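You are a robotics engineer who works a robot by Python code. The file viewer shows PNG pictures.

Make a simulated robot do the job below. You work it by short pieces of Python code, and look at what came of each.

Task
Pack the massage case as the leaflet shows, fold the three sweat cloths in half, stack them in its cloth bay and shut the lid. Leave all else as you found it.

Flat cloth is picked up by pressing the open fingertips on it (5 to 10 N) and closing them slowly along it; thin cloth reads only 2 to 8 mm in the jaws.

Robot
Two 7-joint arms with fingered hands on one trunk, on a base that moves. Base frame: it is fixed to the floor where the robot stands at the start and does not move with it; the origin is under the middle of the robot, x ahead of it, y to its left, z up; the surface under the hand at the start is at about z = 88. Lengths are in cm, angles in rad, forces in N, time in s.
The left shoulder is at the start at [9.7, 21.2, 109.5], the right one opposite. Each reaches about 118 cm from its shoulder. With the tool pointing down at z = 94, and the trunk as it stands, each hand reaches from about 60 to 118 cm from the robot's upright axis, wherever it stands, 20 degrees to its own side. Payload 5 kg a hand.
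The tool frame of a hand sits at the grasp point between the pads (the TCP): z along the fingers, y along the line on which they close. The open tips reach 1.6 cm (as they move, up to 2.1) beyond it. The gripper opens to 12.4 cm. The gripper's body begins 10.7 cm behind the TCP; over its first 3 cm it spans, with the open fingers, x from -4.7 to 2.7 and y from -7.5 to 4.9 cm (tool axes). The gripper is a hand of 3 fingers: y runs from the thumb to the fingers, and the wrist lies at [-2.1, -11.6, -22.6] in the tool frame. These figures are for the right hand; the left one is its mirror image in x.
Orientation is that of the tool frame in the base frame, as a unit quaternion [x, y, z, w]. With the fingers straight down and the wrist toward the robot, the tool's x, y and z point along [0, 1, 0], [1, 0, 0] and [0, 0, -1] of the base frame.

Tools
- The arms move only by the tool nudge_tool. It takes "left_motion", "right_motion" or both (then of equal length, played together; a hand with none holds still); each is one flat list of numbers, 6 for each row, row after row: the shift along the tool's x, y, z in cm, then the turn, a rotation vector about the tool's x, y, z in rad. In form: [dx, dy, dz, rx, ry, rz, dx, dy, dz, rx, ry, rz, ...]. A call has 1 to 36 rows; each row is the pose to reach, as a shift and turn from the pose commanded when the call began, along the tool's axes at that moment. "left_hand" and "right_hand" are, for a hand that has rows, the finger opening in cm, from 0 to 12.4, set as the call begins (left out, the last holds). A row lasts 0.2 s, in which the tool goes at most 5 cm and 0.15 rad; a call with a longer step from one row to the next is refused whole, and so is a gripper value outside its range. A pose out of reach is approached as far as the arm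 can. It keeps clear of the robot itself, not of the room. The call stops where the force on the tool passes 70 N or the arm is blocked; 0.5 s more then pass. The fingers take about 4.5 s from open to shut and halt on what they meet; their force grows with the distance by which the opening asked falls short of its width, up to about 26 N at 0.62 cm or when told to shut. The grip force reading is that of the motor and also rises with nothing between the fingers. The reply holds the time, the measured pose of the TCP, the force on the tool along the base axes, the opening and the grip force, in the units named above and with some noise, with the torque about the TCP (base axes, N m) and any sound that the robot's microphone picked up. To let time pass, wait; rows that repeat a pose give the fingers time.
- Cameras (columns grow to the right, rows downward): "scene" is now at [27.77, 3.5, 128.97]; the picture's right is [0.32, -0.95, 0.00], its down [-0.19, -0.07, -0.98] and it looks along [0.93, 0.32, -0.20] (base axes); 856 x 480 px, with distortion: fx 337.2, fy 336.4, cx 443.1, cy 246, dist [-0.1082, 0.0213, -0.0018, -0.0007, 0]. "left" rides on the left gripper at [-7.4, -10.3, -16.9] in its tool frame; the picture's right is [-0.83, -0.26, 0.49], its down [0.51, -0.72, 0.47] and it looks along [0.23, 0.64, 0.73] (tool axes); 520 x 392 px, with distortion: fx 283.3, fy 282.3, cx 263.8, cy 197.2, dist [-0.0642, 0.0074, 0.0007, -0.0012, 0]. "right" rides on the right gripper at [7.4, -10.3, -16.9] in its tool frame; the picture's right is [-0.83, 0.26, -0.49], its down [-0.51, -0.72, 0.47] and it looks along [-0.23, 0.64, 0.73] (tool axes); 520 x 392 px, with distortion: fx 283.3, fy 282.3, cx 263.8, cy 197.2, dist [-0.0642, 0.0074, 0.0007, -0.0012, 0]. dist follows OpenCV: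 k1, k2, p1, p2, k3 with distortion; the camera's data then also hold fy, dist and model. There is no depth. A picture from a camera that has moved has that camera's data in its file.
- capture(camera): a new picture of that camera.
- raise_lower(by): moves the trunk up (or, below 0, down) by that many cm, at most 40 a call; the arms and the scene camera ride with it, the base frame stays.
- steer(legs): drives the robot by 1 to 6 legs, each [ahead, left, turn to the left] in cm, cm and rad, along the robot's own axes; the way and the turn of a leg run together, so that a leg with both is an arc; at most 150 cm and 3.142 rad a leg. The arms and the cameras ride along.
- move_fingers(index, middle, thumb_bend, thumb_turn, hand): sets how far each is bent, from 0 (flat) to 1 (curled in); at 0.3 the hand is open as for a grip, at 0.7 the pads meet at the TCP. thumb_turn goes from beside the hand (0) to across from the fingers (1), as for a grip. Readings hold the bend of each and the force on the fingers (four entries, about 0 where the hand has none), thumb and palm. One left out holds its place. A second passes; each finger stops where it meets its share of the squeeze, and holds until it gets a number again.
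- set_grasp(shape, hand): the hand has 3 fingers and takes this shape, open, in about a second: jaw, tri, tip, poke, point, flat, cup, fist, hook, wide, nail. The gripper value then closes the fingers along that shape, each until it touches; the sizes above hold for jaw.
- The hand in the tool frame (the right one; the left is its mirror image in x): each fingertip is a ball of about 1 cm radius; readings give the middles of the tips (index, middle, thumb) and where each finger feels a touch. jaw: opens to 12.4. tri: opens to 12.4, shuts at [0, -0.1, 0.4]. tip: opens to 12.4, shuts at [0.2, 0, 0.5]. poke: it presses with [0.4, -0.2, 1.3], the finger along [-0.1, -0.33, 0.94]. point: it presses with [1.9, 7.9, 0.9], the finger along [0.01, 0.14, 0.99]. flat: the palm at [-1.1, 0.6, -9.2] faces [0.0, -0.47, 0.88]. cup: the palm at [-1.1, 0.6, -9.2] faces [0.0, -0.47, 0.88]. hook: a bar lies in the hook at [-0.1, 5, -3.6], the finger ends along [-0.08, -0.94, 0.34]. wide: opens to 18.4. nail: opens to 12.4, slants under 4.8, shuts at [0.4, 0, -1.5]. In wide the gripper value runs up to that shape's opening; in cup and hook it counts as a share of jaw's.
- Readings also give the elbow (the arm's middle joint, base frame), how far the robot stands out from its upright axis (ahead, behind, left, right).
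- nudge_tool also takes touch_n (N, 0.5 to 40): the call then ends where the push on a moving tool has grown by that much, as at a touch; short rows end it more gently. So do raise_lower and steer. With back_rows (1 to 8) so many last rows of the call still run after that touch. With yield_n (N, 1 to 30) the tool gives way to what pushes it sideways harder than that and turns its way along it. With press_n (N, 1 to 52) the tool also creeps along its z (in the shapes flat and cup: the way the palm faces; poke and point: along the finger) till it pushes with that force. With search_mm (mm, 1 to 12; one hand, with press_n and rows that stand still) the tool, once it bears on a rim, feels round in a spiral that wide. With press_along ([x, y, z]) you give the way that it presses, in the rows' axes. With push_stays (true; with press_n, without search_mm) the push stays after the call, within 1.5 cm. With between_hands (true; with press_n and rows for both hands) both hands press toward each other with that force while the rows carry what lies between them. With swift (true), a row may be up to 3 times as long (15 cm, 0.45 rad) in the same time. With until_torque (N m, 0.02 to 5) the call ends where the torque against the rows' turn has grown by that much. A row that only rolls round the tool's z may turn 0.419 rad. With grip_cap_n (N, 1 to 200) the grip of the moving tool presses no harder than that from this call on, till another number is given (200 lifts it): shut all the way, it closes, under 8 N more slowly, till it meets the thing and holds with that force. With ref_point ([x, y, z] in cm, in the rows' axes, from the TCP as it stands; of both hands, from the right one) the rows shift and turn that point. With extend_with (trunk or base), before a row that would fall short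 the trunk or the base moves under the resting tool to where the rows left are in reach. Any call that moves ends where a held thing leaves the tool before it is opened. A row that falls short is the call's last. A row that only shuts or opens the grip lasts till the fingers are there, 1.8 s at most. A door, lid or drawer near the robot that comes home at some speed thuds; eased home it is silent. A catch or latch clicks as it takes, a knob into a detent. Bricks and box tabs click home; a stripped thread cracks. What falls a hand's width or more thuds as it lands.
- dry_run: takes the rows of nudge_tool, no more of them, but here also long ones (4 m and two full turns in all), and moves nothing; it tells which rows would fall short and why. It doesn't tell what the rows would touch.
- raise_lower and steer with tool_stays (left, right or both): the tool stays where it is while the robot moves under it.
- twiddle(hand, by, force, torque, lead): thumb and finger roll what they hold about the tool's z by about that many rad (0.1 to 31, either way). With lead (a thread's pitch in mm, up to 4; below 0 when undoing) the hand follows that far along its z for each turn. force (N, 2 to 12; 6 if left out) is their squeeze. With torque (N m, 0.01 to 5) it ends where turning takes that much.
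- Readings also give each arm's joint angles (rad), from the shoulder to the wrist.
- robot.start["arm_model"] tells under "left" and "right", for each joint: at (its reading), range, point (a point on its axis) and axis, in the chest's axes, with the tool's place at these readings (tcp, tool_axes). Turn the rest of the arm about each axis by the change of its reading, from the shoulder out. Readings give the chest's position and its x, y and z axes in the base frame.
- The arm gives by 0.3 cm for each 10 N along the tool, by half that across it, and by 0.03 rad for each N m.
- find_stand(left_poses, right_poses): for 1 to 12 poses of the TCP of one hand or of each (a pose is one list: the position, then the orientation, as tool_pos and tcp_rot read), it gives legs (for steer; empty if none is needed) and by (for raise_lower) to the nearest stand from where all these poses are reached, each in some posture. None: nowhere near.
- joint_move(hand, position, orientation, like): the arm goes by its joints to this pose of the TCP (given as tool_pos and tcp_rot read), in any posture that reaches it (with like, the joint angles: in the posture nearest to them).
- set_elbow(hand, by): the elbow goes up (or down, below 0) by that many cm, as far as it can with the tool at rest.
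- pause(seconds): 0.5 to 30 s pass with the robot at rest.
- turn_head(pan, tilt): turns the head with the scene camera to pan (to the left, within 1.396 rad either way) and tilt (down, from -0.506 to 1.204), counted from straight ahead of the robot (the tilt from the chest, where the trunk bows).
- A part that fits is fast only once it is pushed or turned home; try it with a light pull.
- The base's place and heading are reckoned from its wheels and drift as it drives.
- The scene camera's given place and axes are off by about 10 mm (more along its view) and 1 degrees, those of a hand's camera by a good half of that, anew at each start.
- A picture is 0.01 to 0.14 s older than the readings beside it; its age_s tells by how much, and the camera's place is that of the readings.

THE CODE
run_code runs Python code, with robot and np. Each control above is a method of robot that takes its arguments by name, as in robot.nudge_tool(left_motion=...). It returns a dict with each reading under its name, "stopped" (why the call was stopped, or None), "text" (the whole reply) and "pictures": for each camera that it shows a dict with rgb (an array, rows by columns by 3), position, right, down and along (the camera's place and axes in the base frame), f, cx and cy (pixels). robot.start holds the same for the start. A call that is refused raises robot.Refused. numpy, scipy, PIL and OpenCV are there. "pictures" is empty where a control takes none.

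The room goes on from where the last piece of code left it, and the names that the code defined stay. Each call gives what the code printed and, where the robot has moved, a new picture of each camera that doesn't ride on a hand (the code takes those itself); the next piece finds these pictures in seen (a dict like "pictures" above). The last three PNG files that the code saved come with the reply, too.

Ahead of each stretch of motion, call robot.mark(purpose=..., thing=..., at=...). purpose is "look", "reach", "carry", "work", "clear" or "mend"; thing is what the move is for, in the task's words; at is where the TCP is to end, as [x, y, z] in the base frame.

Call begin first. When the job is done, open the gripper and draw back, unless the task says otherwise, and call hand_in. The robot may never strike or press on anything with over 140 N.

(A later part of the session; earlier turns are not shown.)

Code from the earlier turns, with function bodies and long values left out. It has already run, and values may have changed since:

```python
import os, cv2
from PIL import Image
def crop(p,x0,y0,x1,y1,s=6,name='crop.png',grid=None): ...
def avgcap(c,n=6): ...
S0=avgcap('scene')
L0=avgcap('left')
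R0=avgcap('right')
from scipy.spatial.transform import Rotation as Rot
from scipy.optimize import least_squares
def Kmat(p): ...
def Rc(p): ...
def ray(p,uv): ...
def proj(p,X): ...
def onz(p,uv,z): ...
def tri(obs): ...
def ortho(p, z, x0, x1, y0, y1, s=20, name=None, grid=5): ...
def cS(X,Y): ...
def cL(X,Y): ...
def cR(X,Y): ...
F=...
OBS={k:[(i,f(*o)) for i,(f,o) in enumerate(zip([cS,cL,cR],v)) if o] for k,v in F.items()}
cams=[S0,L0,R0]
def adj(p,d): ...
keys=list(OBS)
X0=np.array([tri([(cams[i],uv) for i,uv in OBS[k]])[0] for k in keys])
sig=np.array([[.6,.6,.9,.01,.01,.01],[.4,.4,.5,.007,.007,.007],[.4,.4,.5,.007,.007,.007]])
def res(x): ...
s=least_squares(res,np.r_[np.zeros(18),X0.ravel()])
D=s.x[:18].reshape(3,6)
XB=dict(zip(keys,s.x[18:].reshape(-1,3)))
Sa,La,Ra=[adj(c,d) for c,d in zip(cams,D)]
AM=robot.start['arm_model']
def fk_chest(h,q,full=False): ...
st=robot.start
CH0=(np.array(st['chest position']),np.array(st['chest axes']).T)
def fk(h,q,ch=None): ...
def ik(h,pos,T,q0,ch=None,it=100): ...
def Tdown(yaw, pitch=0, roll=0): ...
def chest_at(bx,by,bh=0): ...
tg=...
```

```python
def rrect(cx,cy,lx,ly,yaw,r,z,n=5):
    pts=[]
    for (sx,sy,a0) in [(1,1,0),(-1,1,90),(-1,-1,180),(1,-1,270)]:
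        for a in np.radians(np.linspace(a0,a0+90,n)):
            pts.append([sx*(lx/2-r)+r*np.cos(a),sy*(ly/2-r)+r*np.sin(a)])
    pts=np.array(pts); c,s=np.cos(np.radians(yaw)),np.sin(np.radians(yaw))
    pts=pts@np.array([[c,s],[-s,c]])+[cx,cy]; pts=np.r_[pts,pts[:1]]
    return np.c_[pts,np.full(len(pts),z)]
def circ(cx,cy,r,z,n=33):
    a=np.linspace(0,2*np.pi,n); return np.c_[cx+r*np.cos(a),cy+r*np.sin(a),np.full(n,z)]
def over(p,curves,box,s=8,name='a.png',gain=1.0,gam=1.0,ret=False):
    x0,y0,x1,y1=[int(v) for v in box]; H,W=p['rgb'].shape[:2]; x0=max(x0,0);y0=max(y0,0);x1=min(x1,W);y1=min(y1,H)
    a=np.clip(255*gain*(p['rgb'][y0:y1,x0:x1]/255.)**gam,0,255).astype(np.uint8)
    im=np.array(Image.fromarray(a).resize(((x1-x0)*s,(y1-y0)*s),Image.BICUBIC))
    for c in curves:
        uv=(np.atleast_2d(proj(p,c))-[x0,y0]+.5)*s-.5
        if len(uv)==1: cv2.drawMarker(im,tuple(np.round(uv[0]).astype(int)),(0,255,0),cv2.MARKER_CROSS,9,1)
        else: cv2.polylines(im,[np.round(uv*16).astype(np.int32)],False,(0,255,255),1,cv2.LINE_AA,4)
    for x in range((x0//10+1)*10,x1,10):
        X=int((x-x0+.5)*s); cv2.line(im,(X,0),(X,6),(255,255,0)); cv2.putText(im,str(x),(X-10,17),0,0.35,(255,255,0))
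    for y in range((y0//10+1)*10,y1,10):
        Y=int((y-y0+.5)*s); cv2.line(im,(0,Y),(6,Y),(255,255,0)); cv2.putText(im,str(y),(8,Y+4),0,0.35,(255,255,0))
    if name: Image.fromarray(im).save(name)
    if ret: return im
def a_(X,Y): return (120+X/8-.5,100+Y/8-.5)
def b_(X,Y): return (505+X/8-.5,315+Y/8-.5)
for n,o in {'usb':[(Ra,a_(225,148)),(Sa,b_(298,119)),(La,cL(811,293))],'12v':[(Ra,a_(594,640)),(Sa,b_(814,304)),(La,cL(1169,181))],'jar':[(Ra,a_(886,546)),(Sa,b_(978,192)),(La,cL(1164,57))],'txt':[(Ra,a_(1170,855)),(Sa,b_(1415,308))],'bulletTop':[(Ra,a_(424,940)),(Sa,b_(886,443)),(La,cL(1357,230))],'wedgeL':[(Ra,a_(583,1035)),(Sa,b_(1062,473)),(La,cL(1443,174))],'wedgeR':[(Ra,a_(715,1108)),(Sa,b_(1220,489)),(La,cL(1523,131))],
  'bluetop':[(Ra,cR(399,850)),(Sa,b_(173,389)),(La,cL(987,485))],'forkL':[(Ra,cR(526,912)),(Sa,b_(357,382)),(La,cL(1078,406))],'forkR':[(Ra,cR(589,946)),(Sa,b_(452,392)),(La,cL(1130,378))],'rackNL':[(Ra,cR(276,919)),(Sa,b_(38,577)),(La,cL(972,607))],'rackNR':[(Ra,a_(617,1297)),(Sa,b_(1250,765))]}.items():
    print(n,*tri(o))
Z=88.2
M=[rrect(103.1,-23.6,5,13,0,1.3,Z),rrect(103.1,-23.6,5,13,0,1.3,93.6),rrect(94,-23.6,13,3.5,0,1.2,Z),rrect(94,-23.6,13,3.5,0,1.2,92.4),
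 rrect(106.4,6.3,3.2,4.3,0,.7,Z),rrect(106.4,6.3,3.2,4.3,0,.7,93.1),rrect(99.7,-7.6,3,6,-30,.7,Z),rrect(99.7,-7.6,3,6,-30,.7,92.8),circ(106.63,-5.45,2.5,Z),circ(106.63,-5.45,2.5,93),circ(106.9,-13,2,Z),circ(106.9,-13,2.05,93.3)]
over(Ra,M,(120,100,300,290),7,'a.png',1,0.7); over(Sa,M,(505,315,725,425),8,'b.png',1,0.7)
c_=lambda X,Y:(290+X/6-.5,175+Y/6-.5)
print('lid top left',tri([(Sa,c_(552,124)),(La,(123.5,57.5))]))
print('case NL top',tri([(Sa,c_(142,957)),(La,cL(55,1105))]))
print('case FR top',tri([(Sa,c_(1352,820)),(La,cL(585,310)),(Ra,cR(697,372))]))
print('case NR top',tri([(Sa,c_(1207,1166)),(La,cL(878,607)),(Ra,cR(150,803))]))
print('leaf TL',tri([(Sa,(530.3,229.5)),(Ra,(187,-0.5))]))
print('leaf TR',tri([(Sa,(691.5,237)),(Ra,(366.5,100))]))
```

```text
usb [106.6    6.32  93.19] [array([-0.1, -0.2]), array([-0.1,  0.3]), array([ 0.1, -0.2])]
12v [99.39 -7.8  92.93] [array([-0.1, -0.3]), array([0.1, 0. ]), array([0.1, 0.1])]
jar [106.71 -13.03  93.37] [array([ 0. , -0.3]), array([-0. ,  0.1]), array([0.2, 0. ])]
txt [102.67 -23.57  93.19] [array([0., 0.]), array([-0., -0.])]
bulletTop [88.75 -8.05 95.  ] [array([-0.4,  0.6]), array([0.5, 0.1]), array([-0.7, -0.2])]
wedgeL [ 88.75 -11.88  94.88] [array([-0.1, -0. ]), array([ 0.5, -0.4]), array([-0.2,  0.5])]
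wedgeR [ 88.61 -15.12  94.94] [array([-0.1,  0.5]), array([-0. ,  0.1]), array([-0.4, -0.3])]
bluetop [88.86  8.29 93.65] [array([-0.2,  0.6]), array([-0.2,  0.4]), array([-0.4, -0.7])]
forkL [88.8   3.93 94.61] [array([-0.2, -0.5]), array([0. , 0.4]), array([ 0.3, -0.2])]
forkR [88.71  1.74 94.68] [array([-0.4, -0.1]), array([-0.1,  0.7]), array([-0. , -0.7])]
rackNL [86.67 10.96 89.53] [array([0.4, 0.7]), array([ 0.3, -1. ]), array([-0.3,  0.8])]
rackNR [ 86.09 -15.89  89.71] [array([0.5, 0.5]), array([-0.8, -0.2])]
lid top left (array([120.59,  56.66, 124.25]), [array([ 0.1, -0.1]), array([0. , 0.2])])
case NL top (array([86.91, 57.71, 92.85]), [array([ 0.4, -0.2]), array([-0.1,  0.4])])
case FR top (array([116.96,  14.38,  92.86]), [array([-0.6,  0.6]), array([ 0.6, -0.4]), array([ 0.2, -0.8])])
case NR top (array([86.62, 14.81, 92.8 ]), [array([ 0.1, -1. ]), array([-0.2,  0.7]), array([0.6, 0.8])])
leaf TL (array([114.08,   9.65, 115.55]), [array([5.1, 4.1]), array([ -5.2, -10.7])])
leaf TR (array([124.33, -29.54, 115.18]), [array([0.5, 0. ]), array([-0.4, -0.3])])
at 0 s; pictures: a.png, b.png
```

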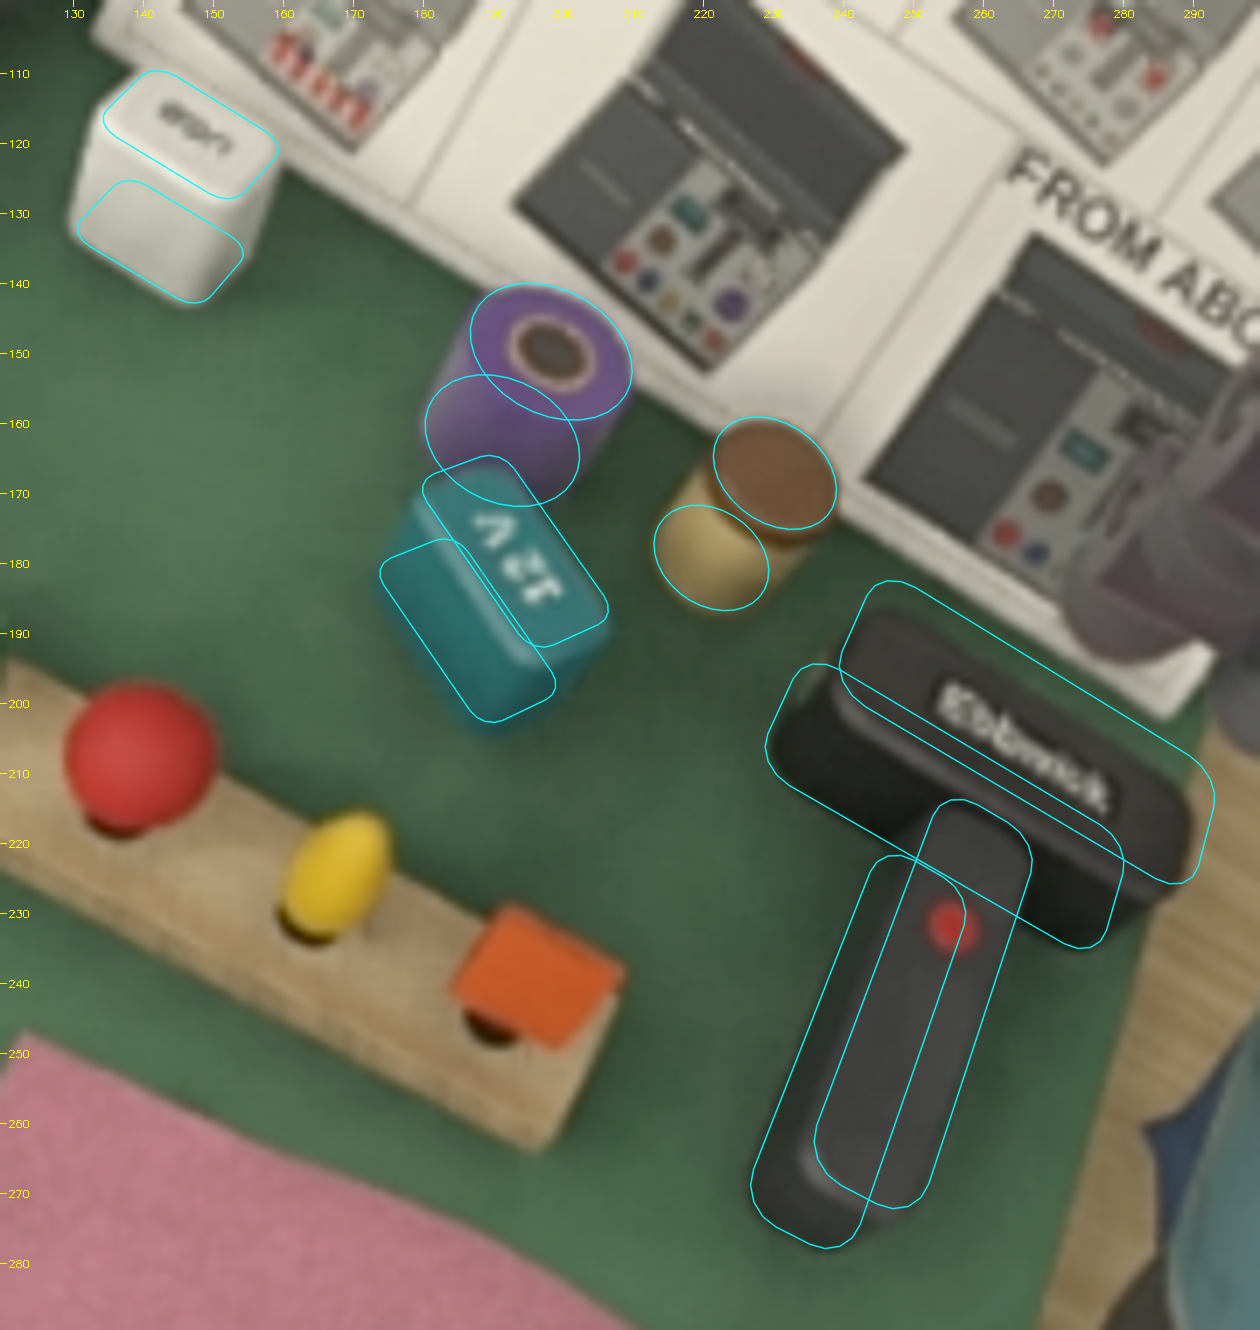

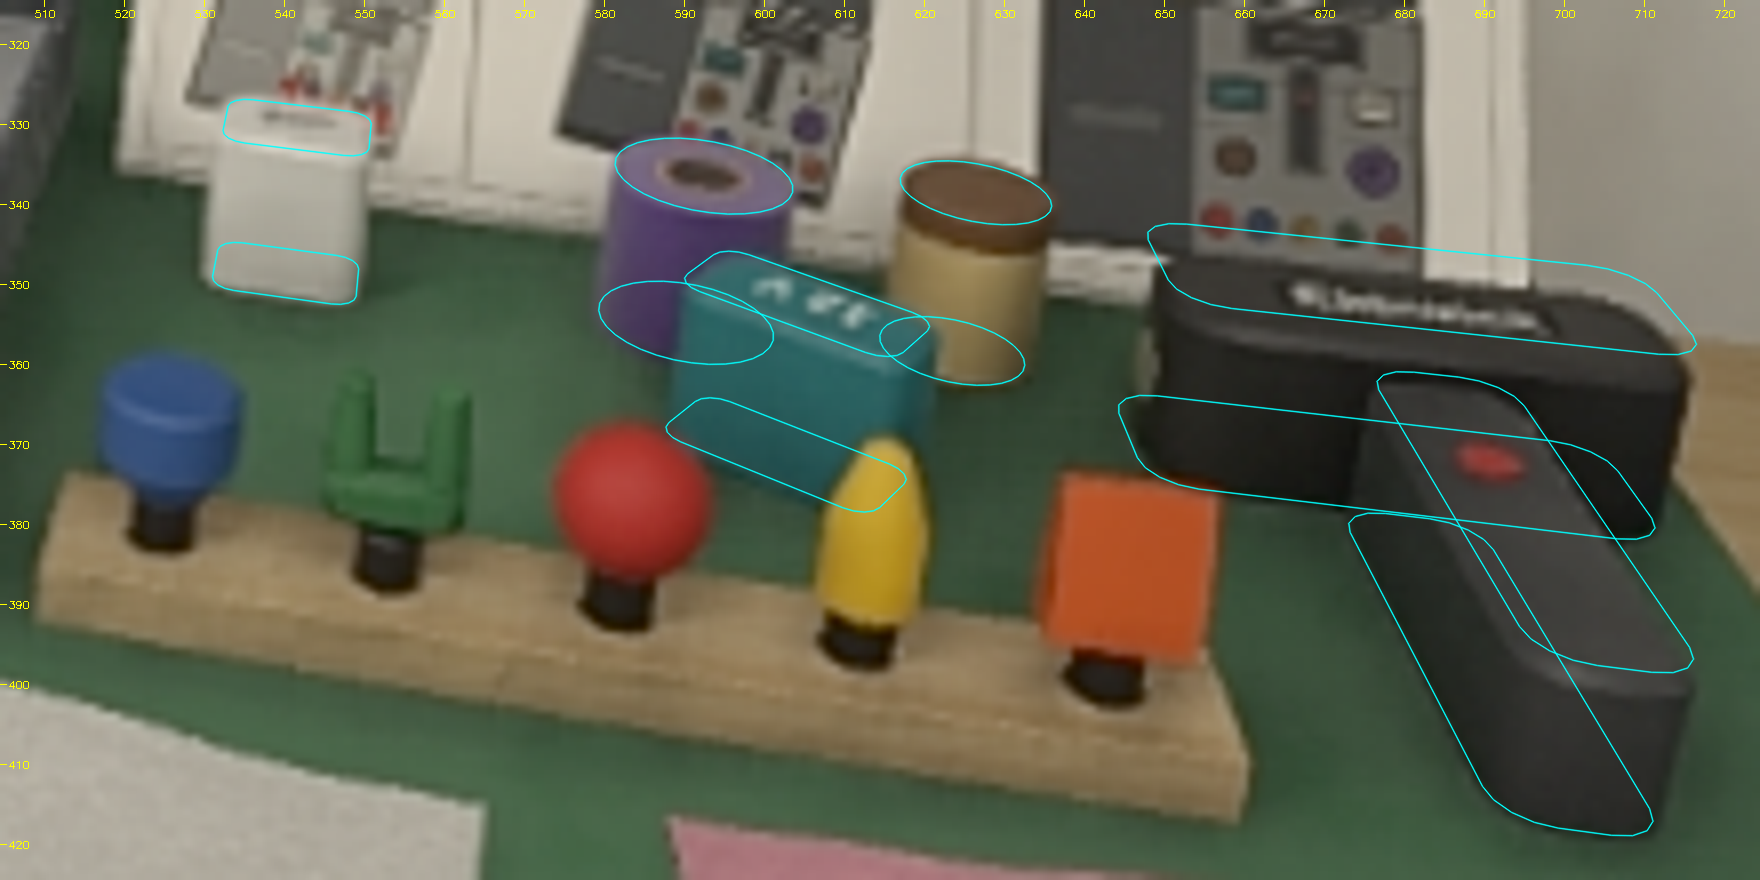

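```python
robot.mark(purpose='reach',thing='massage gun',at=[89.5,2.9,121.2])
r=robot.steer(legs=[[14,18,0]]); print(r['text'])
r=robot.turn_head(pan=-0.05,tilt=0.58); 
print(r['head pan, tilt'])
S1=avgcap('scene'); L1=avgcap('left'); R1=avgcap('right')
for n,p in [('a',L1),('b',R1)]: Image.fromarray(p['rgb']).resize((1040,784),Image.BICUBIC).save(n+'.png')
```

```text
clock: 2.3
left_tool_pos: [68.95, 55.0, 123.64]
left_tcp_rot: [0.705, 0.709, -0.002, 0.002]
left_contact_force: [0.3, 0.3, -0.1]
left_ft_torque: [-0.06, 0.04, -0.05]
left_finger_gap: 12.37
left_grasp_force: 0.0
left_shape: jaw
left_bend: [0.3, 0.3, 0.3, 0.97]
left_finger forces: [0.0, 0.1, 0.1, 0.1, 0.0, 0.1]
left_fingertips: [[-0.92, 7.16, 0.38], [1.55, 7.2, 0.52], [0.06, -7.16, 0.19]]
left_joint angles: [2.66, 1.318, -1.162, 2.072, 1.648, -1.798, 0.763]
left_elbow: [36.72, 84.2, 117.6]
right_tool_pos: [89.42, 2.2, 121.33]
right_tcp_rot: [0.709, 0.705, 0.0, -0.004]
right_contact_force: [-0.5, -0.5, -0.2]
right_ft_torque: [0.07, -0.1, 0.02]
right_finger_gap: 12.37
right_grasp_force: 0.2
right_shape: jaw
right_bend: [0.3, 0.3, 0.3, 0.97]
right_finger forces: [0.0, 0.0, 0.0, 0.1, 0.0, 0.0]
right_fingertips: [[0.9, 7.12, 0.36], [-1.57, 7.18, 0.55], [0.05, -7.23, 0.21]]
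right_joint angles: [2.52, 0.744, -1.246, 1.752, 1.363, -1.716, 0.962]
right_elbow: [58.91, -33.59, 122.59]
trunk travel left (down, up): [-28.4, 28.0]
robot x, y, heading: [13.92, 17.76, 0.003]
stands out: [85.0, 30.0, 75.0, 60.0]
chest position: [22.01, 17.41, 110.68]
chest axes: [[0.8123, -0.0002, -0.5832], [0.0009, 1.0, 0.001], [0.5832, -0.0014, 0.8123]]
head pan, tilt: [0.33, 0.202]
[-0.051, 0.578]
at 4 s; pictures: scene, a.png, b.png
```

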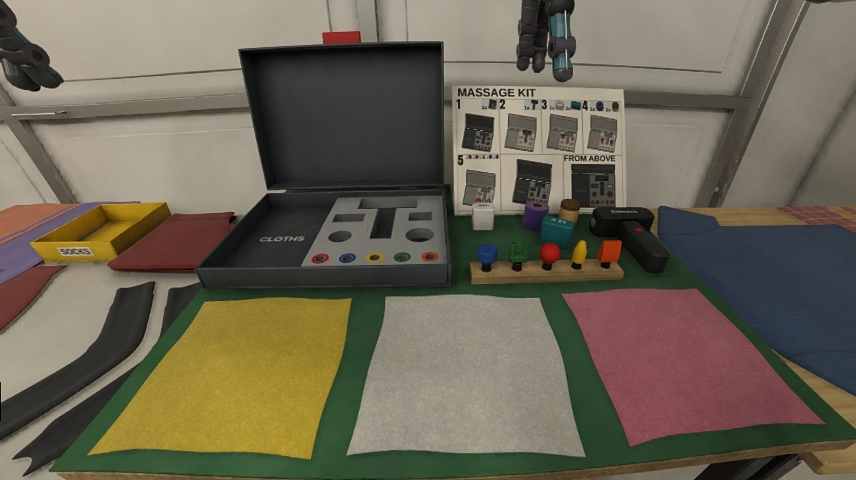

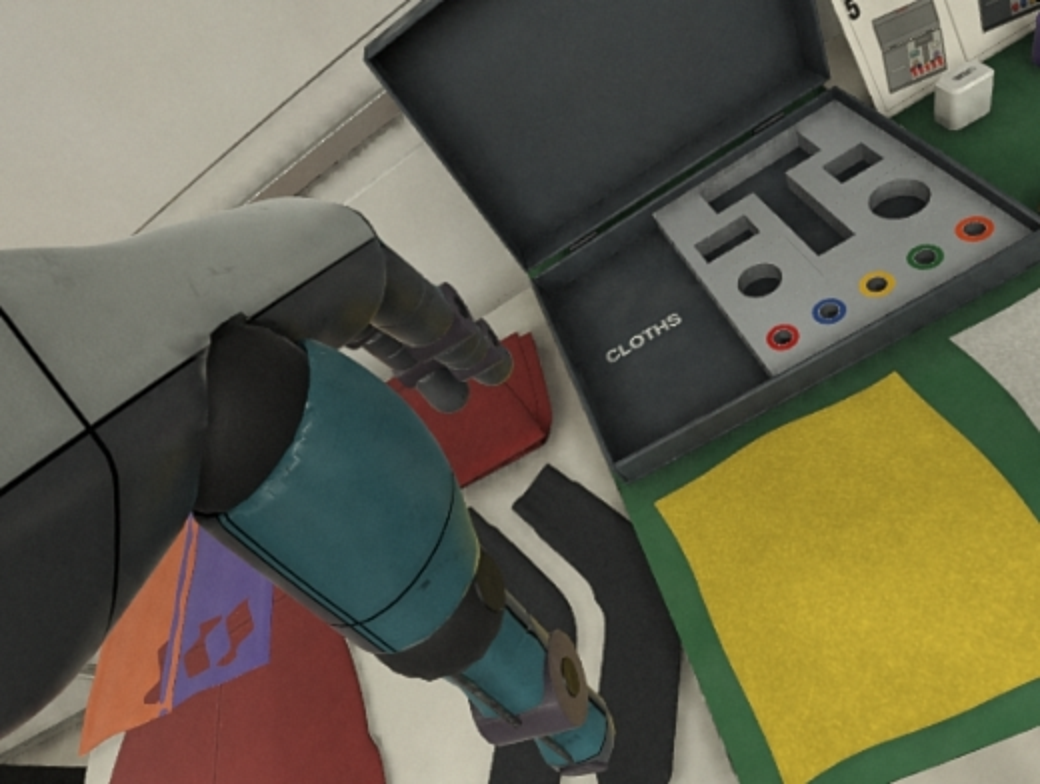

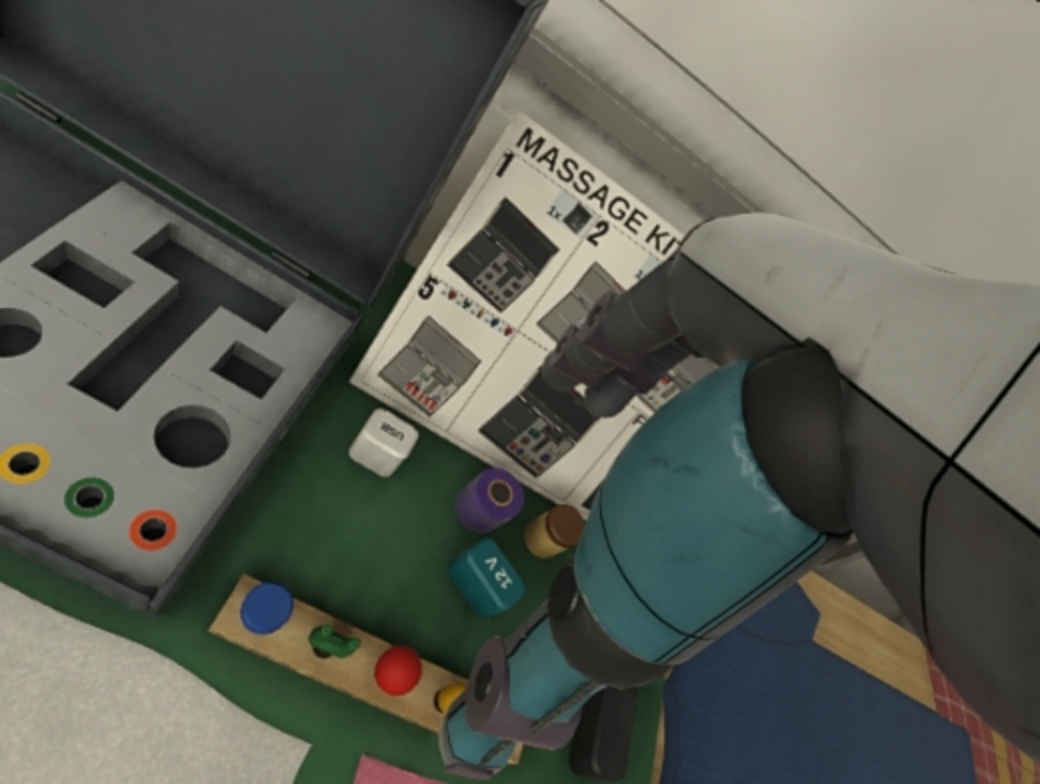

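```python
CI={'scene':0,'left':1,'right':2}
S1a,L1a,R1a=[adj(c,d) for c,d in zip([S1,L1,R1],D)]
ims=[ortho(p,91.33,85,119,12,43,24,None,5) for p in (R1a,L1a)]
Image.fromarray(np.hstack(ims)).save('a.png')
ims=[ortho(p,91.33,85,119,12,43,24,None,5) for p in (Ra,La)]
Image.fromarray(np.hstack(ims)).save('b.png')
crop(S1,450,80,680,290,7,'c.png',10)
# pocket depth
t=onz(Ra,cR(264,152),91.33); d=ray(Ra,cR(264,200)); s_=((t-Ra['position'])[:2]@d[:2])/(d[:2]@d[:2]); print(t,Ra['position']+s_*d)
```

```text
[115.56  33.83  91.33] [115.51  33.89  88.94]
at 4 s; pictures: a.png, b.png, c.png
```

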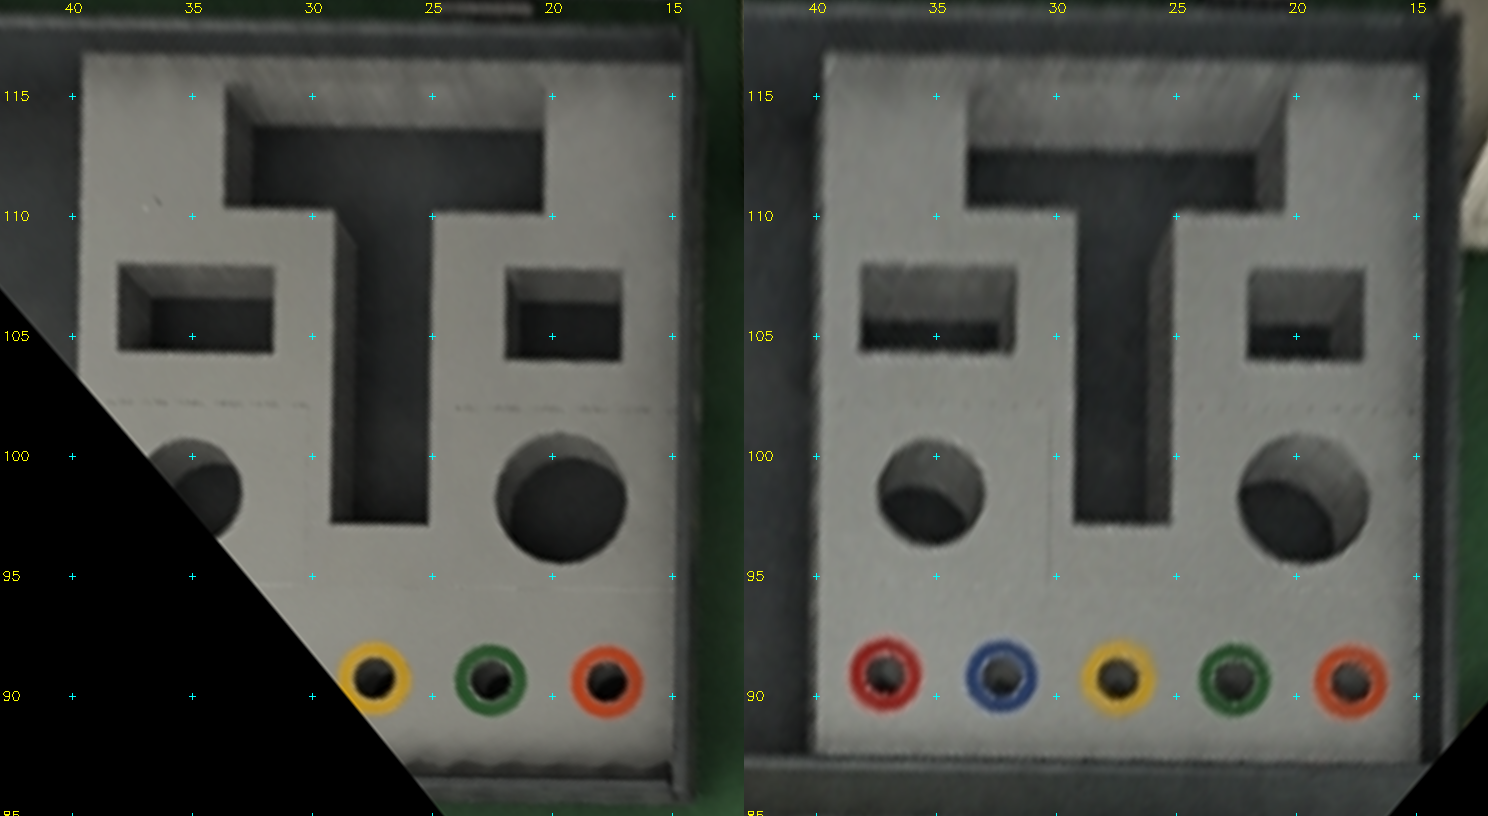

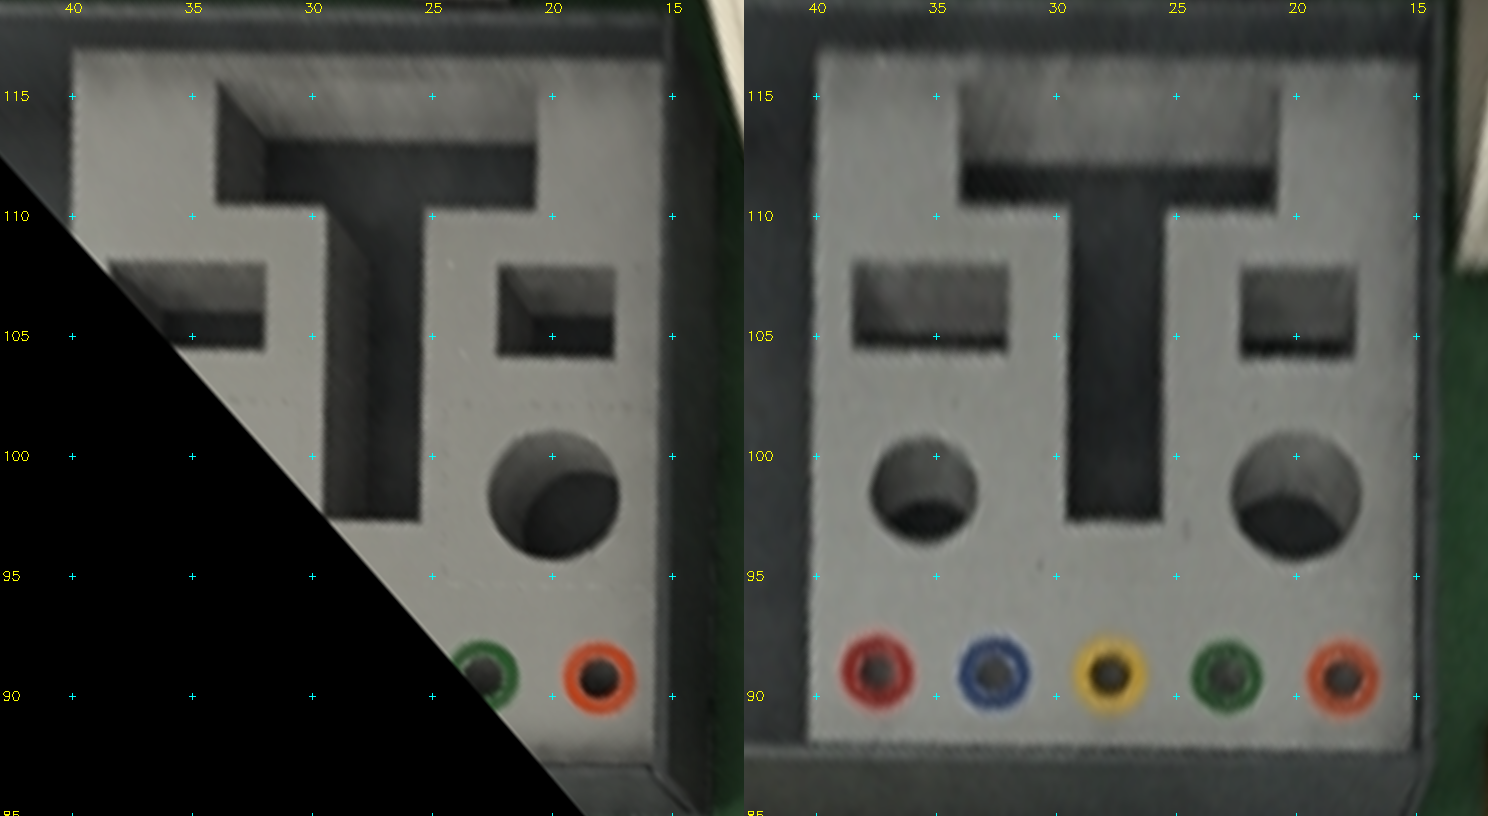

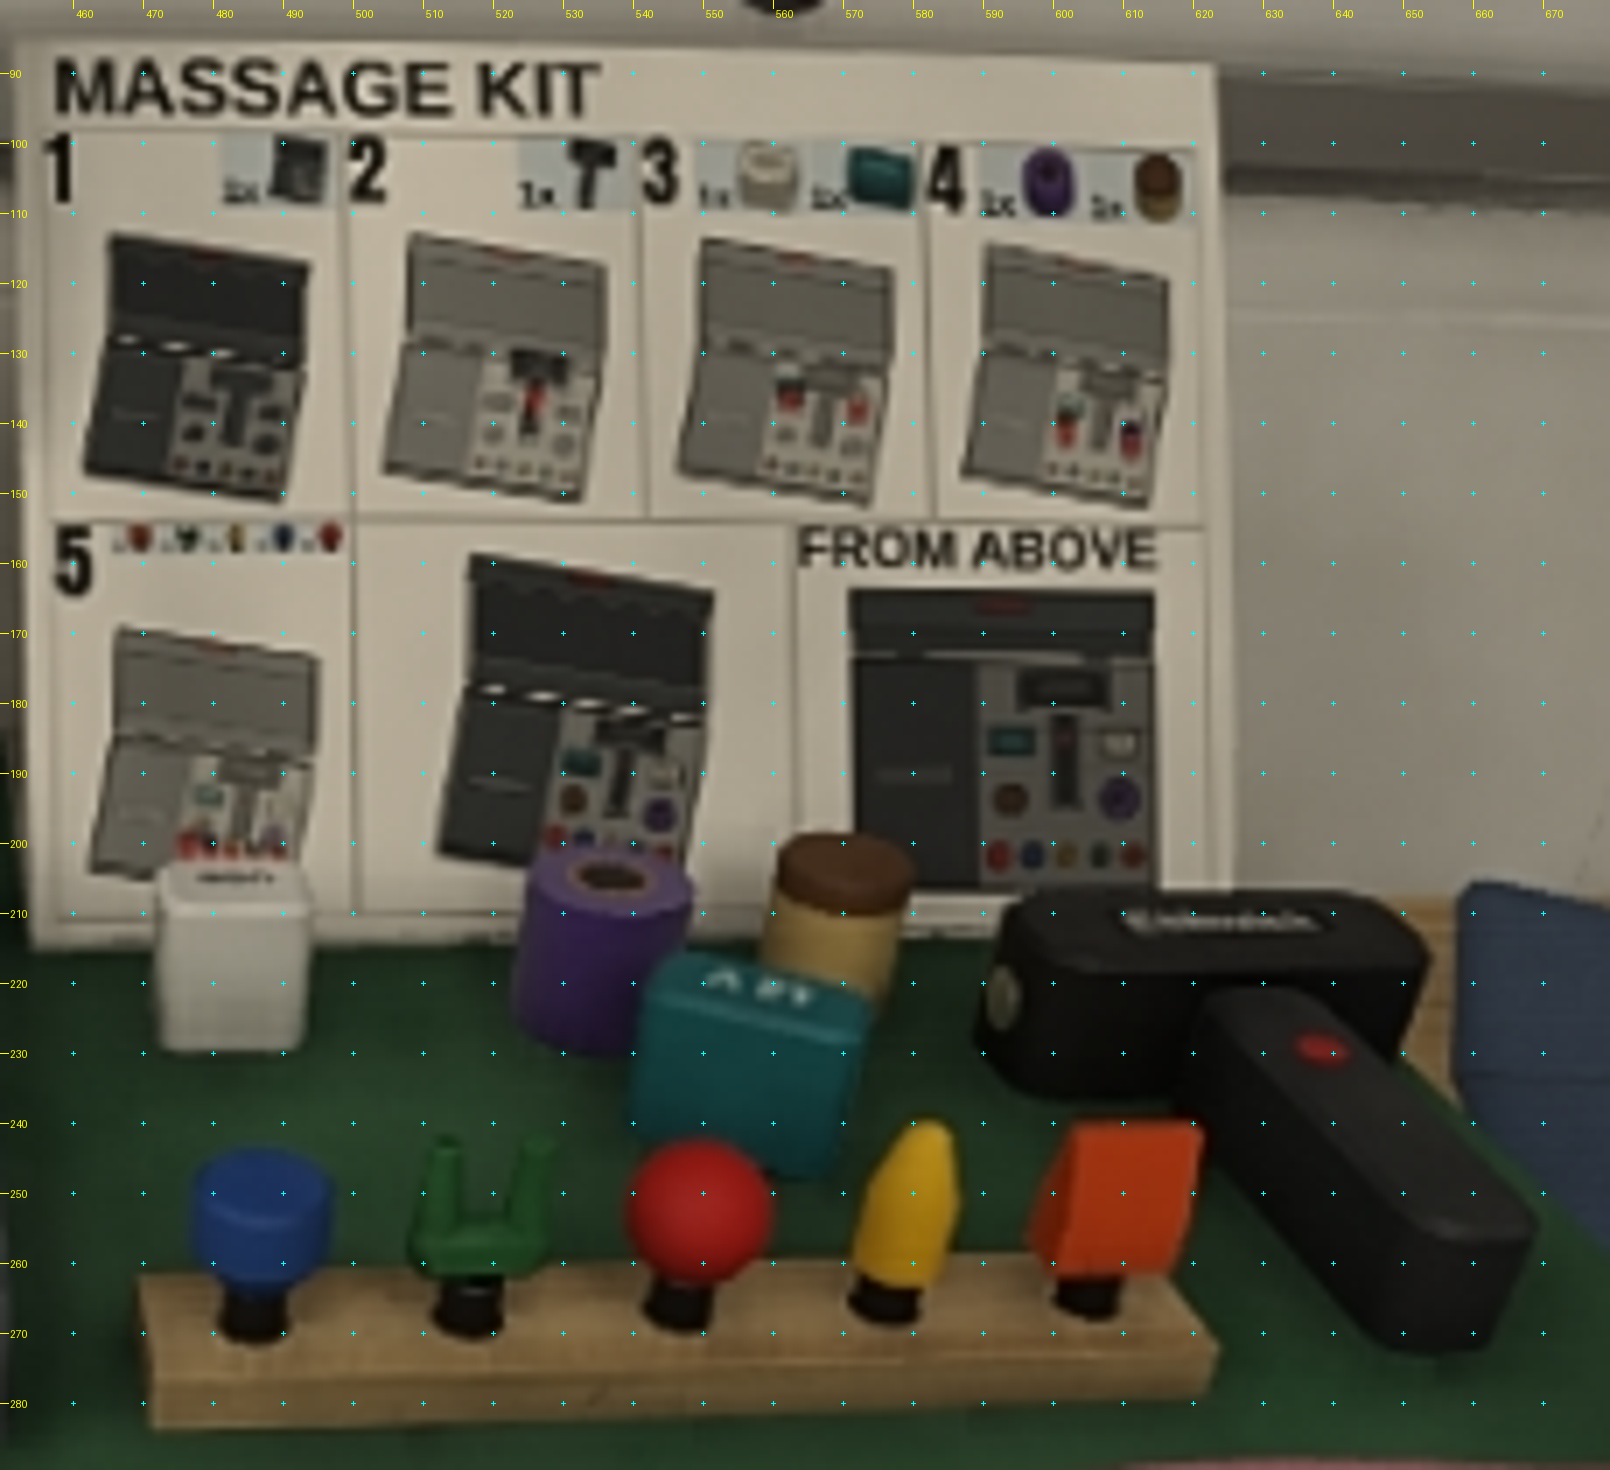

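```python
from scipy.spatial.transform import Slerp
from scipy.ndimage import gaussian_filter1d, map_coordinates, gaussian_filter
LAST={'r':r}
def state(n=5):
    rs=[robot.capture(camera='right') for _ in range(n)]
    o={}
    for h in ['left','right']:
        o[h]=(np.mean([q[h+'_tool_pos'] for q in rs],0),Rot.from_quat([q[h+'_tcp_rot'] for q in rs]).mean().as_matrix())
    return o,rs[-1]
try:
    ST,rr=state(); print(ST, list(rr.keys()))
except Exception as e:
    print('err',e, robot.capture(camera='right').keys())
```

```text
err 'left_tool_pos' dict_keys(['stopped', 'text', 'taken', 'pictures'])
at 4 s; pictures: none, as the robot has not moved
```

```python
def pose_of(r,h): return np.array(r[h+'_tool_pos'],float),Rot.from_quat(r[h+'_tcp_rot']).as_matrix()
print({k:v for k,v in R1.items() if k!='rgb'})
np.set_printoptions(precision=3,suppress=True,linewidth=160)
pr,Tr=pose_of(LAST['r'],'right'); pl,Tl=pose_of(LAST['r'],'left')
print(Tr.T@(R1['position']-pr),Tr.T@Rc(R1)); print(Tl.T@(L1['position']-pl),Tl.T@Rc(L1))
print(np.std([robot.capture(camera='right')['pictures']['right']['position'] for _ in range(5)],0))
np.set_printoptions(precision=2,suppress=True,linewidth=160)
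CMD={'right':(pr,Tr),'left':(pl,Tl)}
def path(p0,T0,wps,v=3.5,w=0.11,blend=2.0,n=None,ease=True):
    # wps: list of (pos,T); returns list of (pos,T) rows along a rounded, eased path
    ps=[np.array(p0,float)]+[np.array(a,float) for a,_ in wps]; Ts=[T0]
    for _,T in wps: Ts.append(Ts[-1] if T is None else T)
    Rs=Rot.from_matrix(np.array(Ts))
    seg=[max(np.linalg.norm(ps[i+1]-ps[i]),(Rs[i+1]*Rs[i].inv()).magnitude()*v/w,1e-3) for i in range(len(wps))]
    s=np.r_[0,np.cumsum(seg)]; L=s[-1]; N=600; u=np.linspace(0,L,N)
    Pp=np.array([np.interp(u,s,[p[k] for p in ps]) for k in range(3)]).T
    if blend>0 and len(wps)>1:
        sg=blend/(L/(N-1)); pad=min(int(4*sg)+1,N-1)
        E=np.r_[2*Pp[0]-Pp[pad:0:-1],Pp,2*Pp[-1]-Pp[-2:-pad-2:-1]]
        Pp=gaussian_filter1d(E,sg,axis=0)[pad:pad+N]; Pp[0]=ps[0]; Pp[-1]=ps[-1]
    sl=Slerp(s,Rs)
    if n is None: n=int(np.ceil(L/v))+(2 if ease else 0)
    n=max(n,1)
    if ease and n>=4:
        k=np.arange(n); sp=np.minimum(1,np.minimum((k+1)/3,(n-k)/3.3))
    else: sp=np.ones(n)
    t=np.clip(np.cumsum(sp)/sp.sum()*L,0,L)
    return [(np.array([np.interp(ti,u,Pp[:,k]) for k in range(3)]),sl(ti).as_matrix()) for ti in t]
def rows_of(h,pl_):
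    p0,T0=CMD[h]; o=[]
    for p,T in pl_: o+=list(T0.T@(p-p0))+list(Rot.from_matrix(T0.T@T).as_rotvec())
    return [round(float(x),4) for x in o]
def brief(r,hs=('right',)):
    for h in hs:
        p,T=pose_of(r,h); 
        print(h,'t',r['clock'],'pos',p,'yaw %.1f'%np.degrees(np.arctan2(T[1,1],T[0,1])),'z',T[:,2].round(3),'F',r[h+'_contact_force'],'M',r[h+'_ft_torque'],'gap',r[h+'_finger_gap'],'grip',r[h+'_grasp_force'],'ff',r[h+'_finger forces'],'\n   tips',r[h+'_fingertips'],'q',r[h+'_joint angles'])
    if r['stopped']: print('  STOPPED:',r['stopped'])
    std=('clock','left_','right_','trunk travel','robot x','stands out','chest ','head pan')
    ex=[l for l in r['text'].split('\n') if l and not l.startswith(std)]
    ex+=[l for l in r['text'].split('\n') if 'touch' in l and l.startswith(tuple(h+'_' for h in hs))]
    if ex: print('  ',ex)
def play(plans,grip=None,quiet=False,**kw):
    a={}
    for h,pl_ in plans.items():
        a[h+'_motion']=rows_of(h,pl_)
        g=grip.get(h) if isinstance(grip,dict) else grip
        if g is not None: a[h+'_hand']=g
    r=robot.nudge_tool(**a,**kw); LAST['r']=r
    for h,pl_ in plans.items():
        p,T=pose_of(r,h)
        special=r['stopped'] or any(k in kw for k in ('press_n','yield_n','touch_n','ref_point'))
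        if special: CMD[h]=(p,T)
        else:
            F=np.linalg.norm(r[h+'_contact_force'])
            if F<4: CMD[h]=(p,T)
            else: CMD[h]=pl_[-1]
    if not quiet: brief(r,tuple(plans))
    return r
def go(h,wps,grip=None,v=3.5,w=0.11,blend=2.0,n=None,ease=True,hold=0,quiet=False,**kw):
    pl_=path(*CMD[h],wps,v,w,blend,n,ease); pl_+= [pl_[-1]]*hold
    return play({h:pl_},grip,quiet,**kw)
def dry(h,wps,**k):
    pl_=path(*CMD[h],wps,**k); r=robot.dry_run(**{h+'_motion':rows_of(h,pl_)}); print(len(pl_),r['text'])
dry('right',[([97,-23.9,101],Tdown(90)),([97,-23.9,91.7],None)])
```

```text
{'position': array([ 79.43,   9.78, 138.3 ]), 'right': array([ 0.26, -0.83,  0.49]), 'down': array([-0.73, -0.5 , -0.47]), 'along': array([ 0.63, -0.23, -0.74]), 'f': 283.3, 'cx': 263.8, 'cy': 197.2, 'fy': 282.3, 'dist': array([-0.06,  0.01,  0.  , -0.  ,  0.  ]), 'model': 'radial', 'age_s': 0.02}
[  7.374 -10.302 -16.966] [[-0.83  -0.507 -0.232]
 [ 0.262 -0.722  0.64 ]
 [-0.492  0.471  0.732]]
[ -7.446 -10.29  -16.898] [[-0.829  0.508  0.232]
 [-0.262 -0.72   0.642]
 [ 0.493  0.472  0.731]]
[0. 0. 0.]
19 every row is in reach
right fingertips at the last pose, as now bent (base frame): [[96.1, -16.9, 91.3], [98.6, -16.8, 91.2], [97.0, -31.2, 91.6]]
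at 4 s; pictures: scene
```

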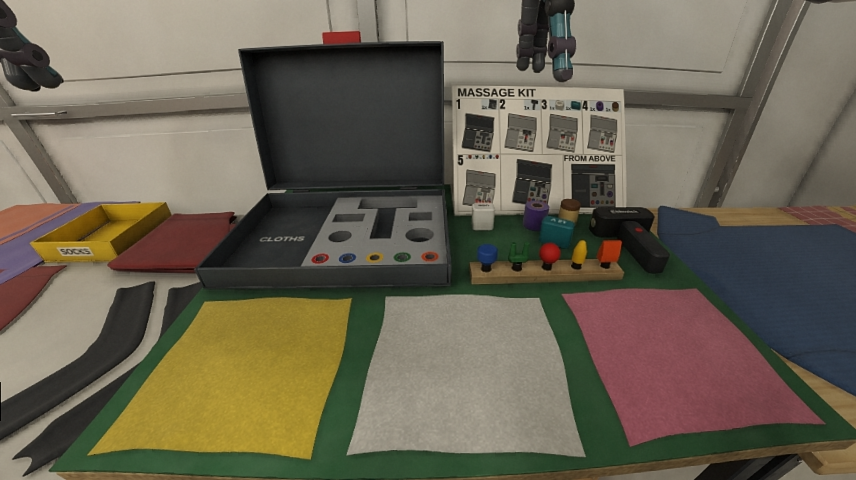

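```python
MS={'right':[],'left':[]}
VIEWS=[]
def snap(h,n=4):
    p=avgcap(h,n); p['cam']=h
    if h in MS:
        pr,Tr=pose_of(LAST['r'],h); MS[h].append((Tr.T@(p['position']-pr),Tr.T@Rc(p)))
    return p
MS['right'].append((Tr.T@(R1['position']-pr),Tr.T@Rc(R1))); MS['left'].append((Tl.T@(L1['position']-pl),Tl.T@Rc(L1)))
for h,p in [('right',R0),('left',L0)]:
    a,b=pose_of(robot.start,h); MS[h].append((b.T@(p['position']-a),b.T@Rc(p)))
def mount(h): return np.median([m[0] for m in MS[h]],0),Rot.from_matrix(np.array([m[1] for m in MS[h]])).mean().as_matrix()
def tool_from(p,h):
    t,R=mount(h); T=Rc(p)@R.T; return p['position']-T@t,T
def big(p,name,s=2.5):
    H,W=p['rgb'].shape[:2]; Image.fromarray(p['rgb']).resize((int(W*s),int(H*s)),Image.BICUBIC).save(name)
robot.mark(purpose='reach',thing='massage gun',at=[97,-23.9,91.7])
r=go('right',[([97,-23.9,101],Tdown(90))],grip=6.5,v=4,w=0.125)
R2=snap('right'); big(R2,'a.png',3); print(tool_from(R2,'right'))
```

```text
right t 7.3 pos [ 96.95 -23.94 101.01] yaw 90.1 z [ 0. -0. -1.] F [0.3, 0.2, -0.4] M [-0.01, 0.05, 0.03] gap 6.49 grip 0.2 ff [0.0, 0.0, 0.0, 0.1, 0.1, 0.0] 
   tips [[0.76, 4.21, 0.59], [-1.48, 4.2, 0.48], [-0.01, -4.21, 0.5]] q [2.142, 0.866, -1.103, 1.061, 1.972, -1.768, -1.25]
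   ["right joints allow a turn about the tool's z of: [4.363, -0.524]"]
(array([ 96.96, -23.95, 100.99]), array([[-1., -0.,  0.],
       [-0.,  1., -0.],
       [-0., -0., -1.]]))
at 7 s; pictures: scene, a.png
```

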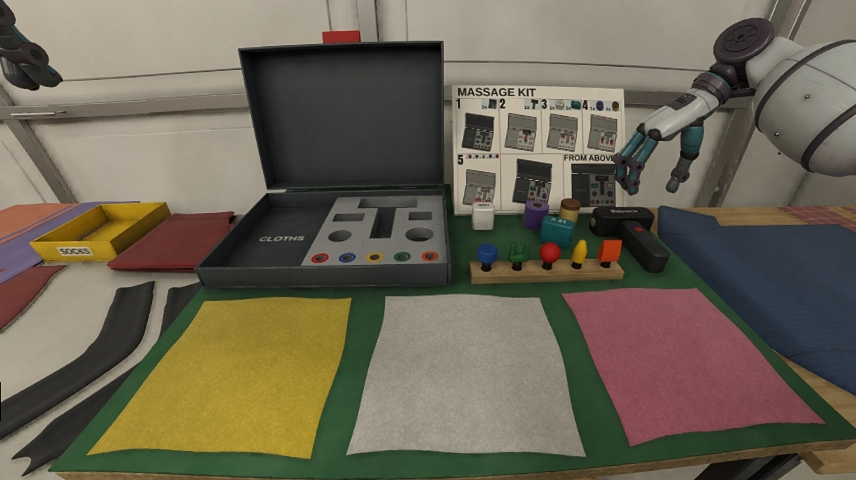

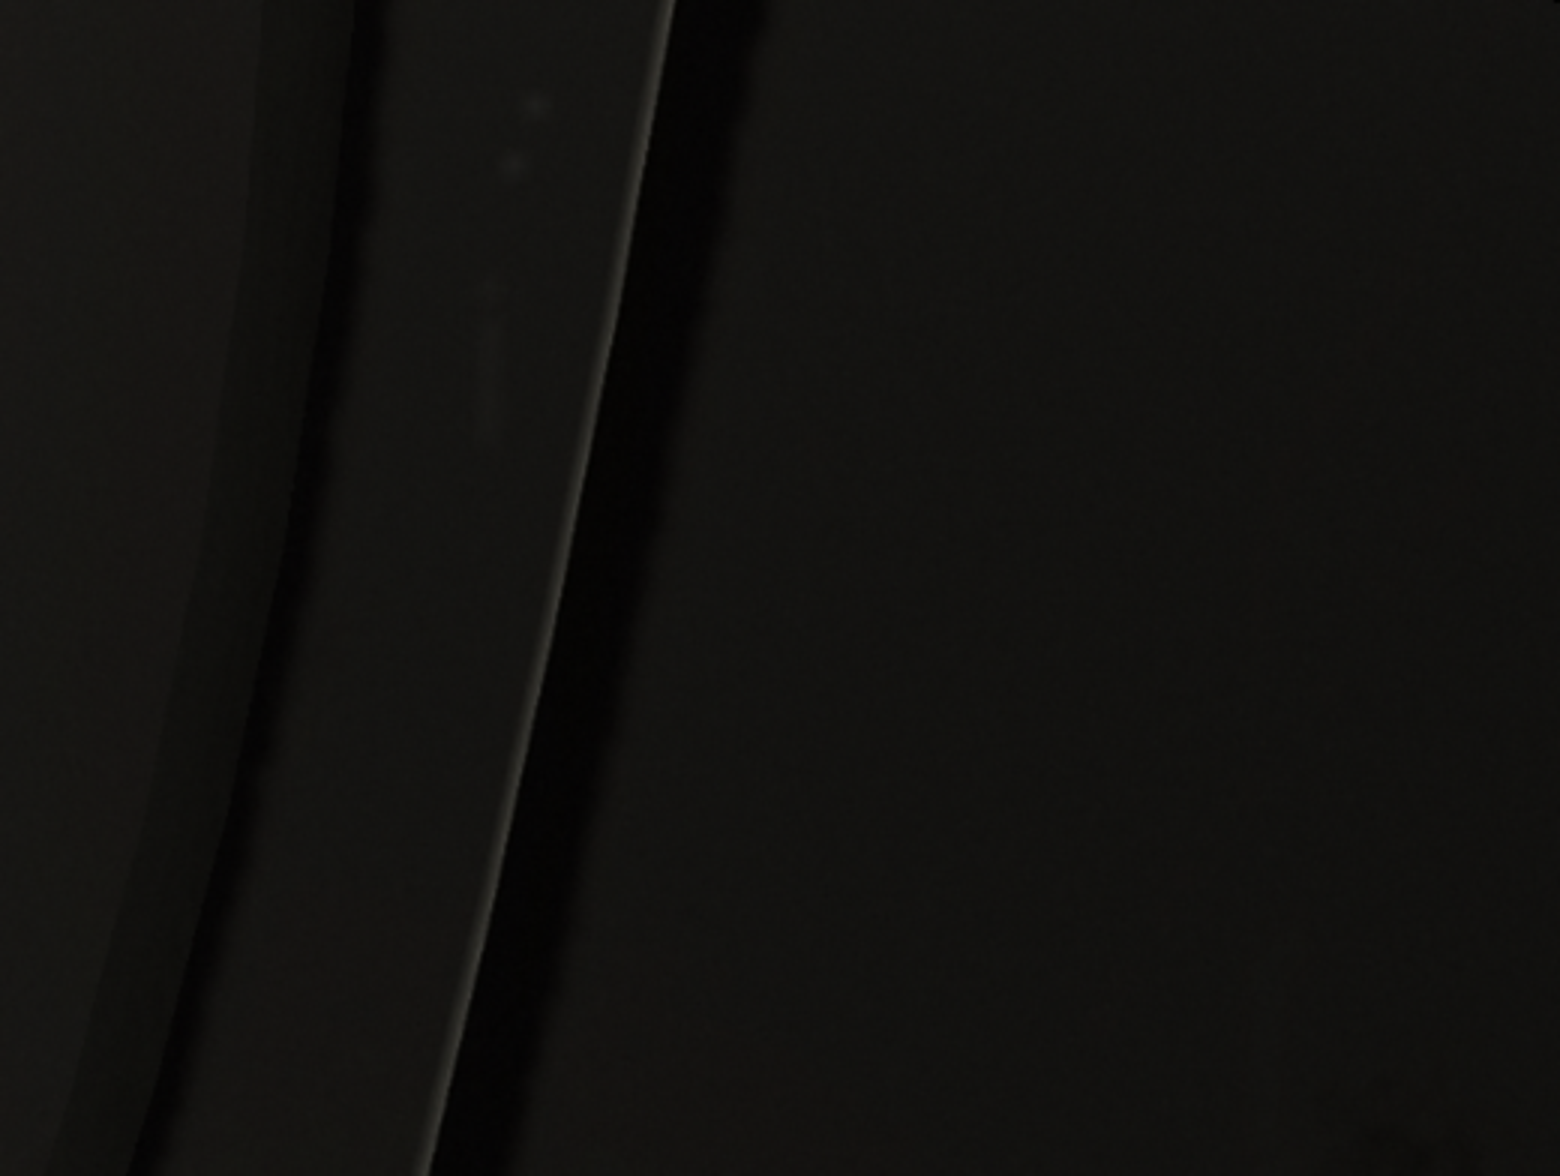

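```python
def sphere_outline(p,c,r,n=25):
    d=np.array(c)-p['position']; d/=np.linalg.norm(d); a=np.cross(d,[0,0,1.]); a/=np.linalg.norm(a); b=np.cross(d,a); t=np.linspace(0,2*np.pi,n)
    return np.array(c)+r*(np.outer(np.cos(t),a)+np.outer(np.sin(t),b))
def tips(h,r=None):
    r=r or LAST['r']; p,T=pose_of(r,h); return np.array(r[h+'_fingertips'])@T.T+p
S2=avgcap('scene'); S2a=adj(S2,D[0])
def gunM(cx,cy,z0,yaw=0):
    c,s=np.cos(np.radians(yaw)),np.sin(np.radians(yaw))
    return [rrect(cx,cy,4.8,13,yaw,1.5,z0+.3),rrect(cx,cy,4.8,13,yaw,1.5,z0+4.7),rrect(cx-8.9*c,cy-8.9*s,13,3.6,yaw,1.2,z0+.3),rrect(cx-8.9*c,cy-8.9*s,13,3.6,yaw,1.2,z0+3.9),np.array([[cx-6.5*c,cy-6.5*s,z0+4.25]])]
over(S2a,gunM(102.5,-23.9,88.2)+[sphere_outline(S2a,t,1) for t in tips('right')],(570,140,710,285),9,'a.png',1,0.7)
print(tips('right'))
ortho(S2a,91.33,85,119,12,43,24,'b.png',5)
```

```text
[[ 96.18 -19.73 100.41]
 [ 98.42 -19.74 100.52]
 [ 96.97 -28.15 100.52]]
at 7 s; pictures: a.png, b.png
```

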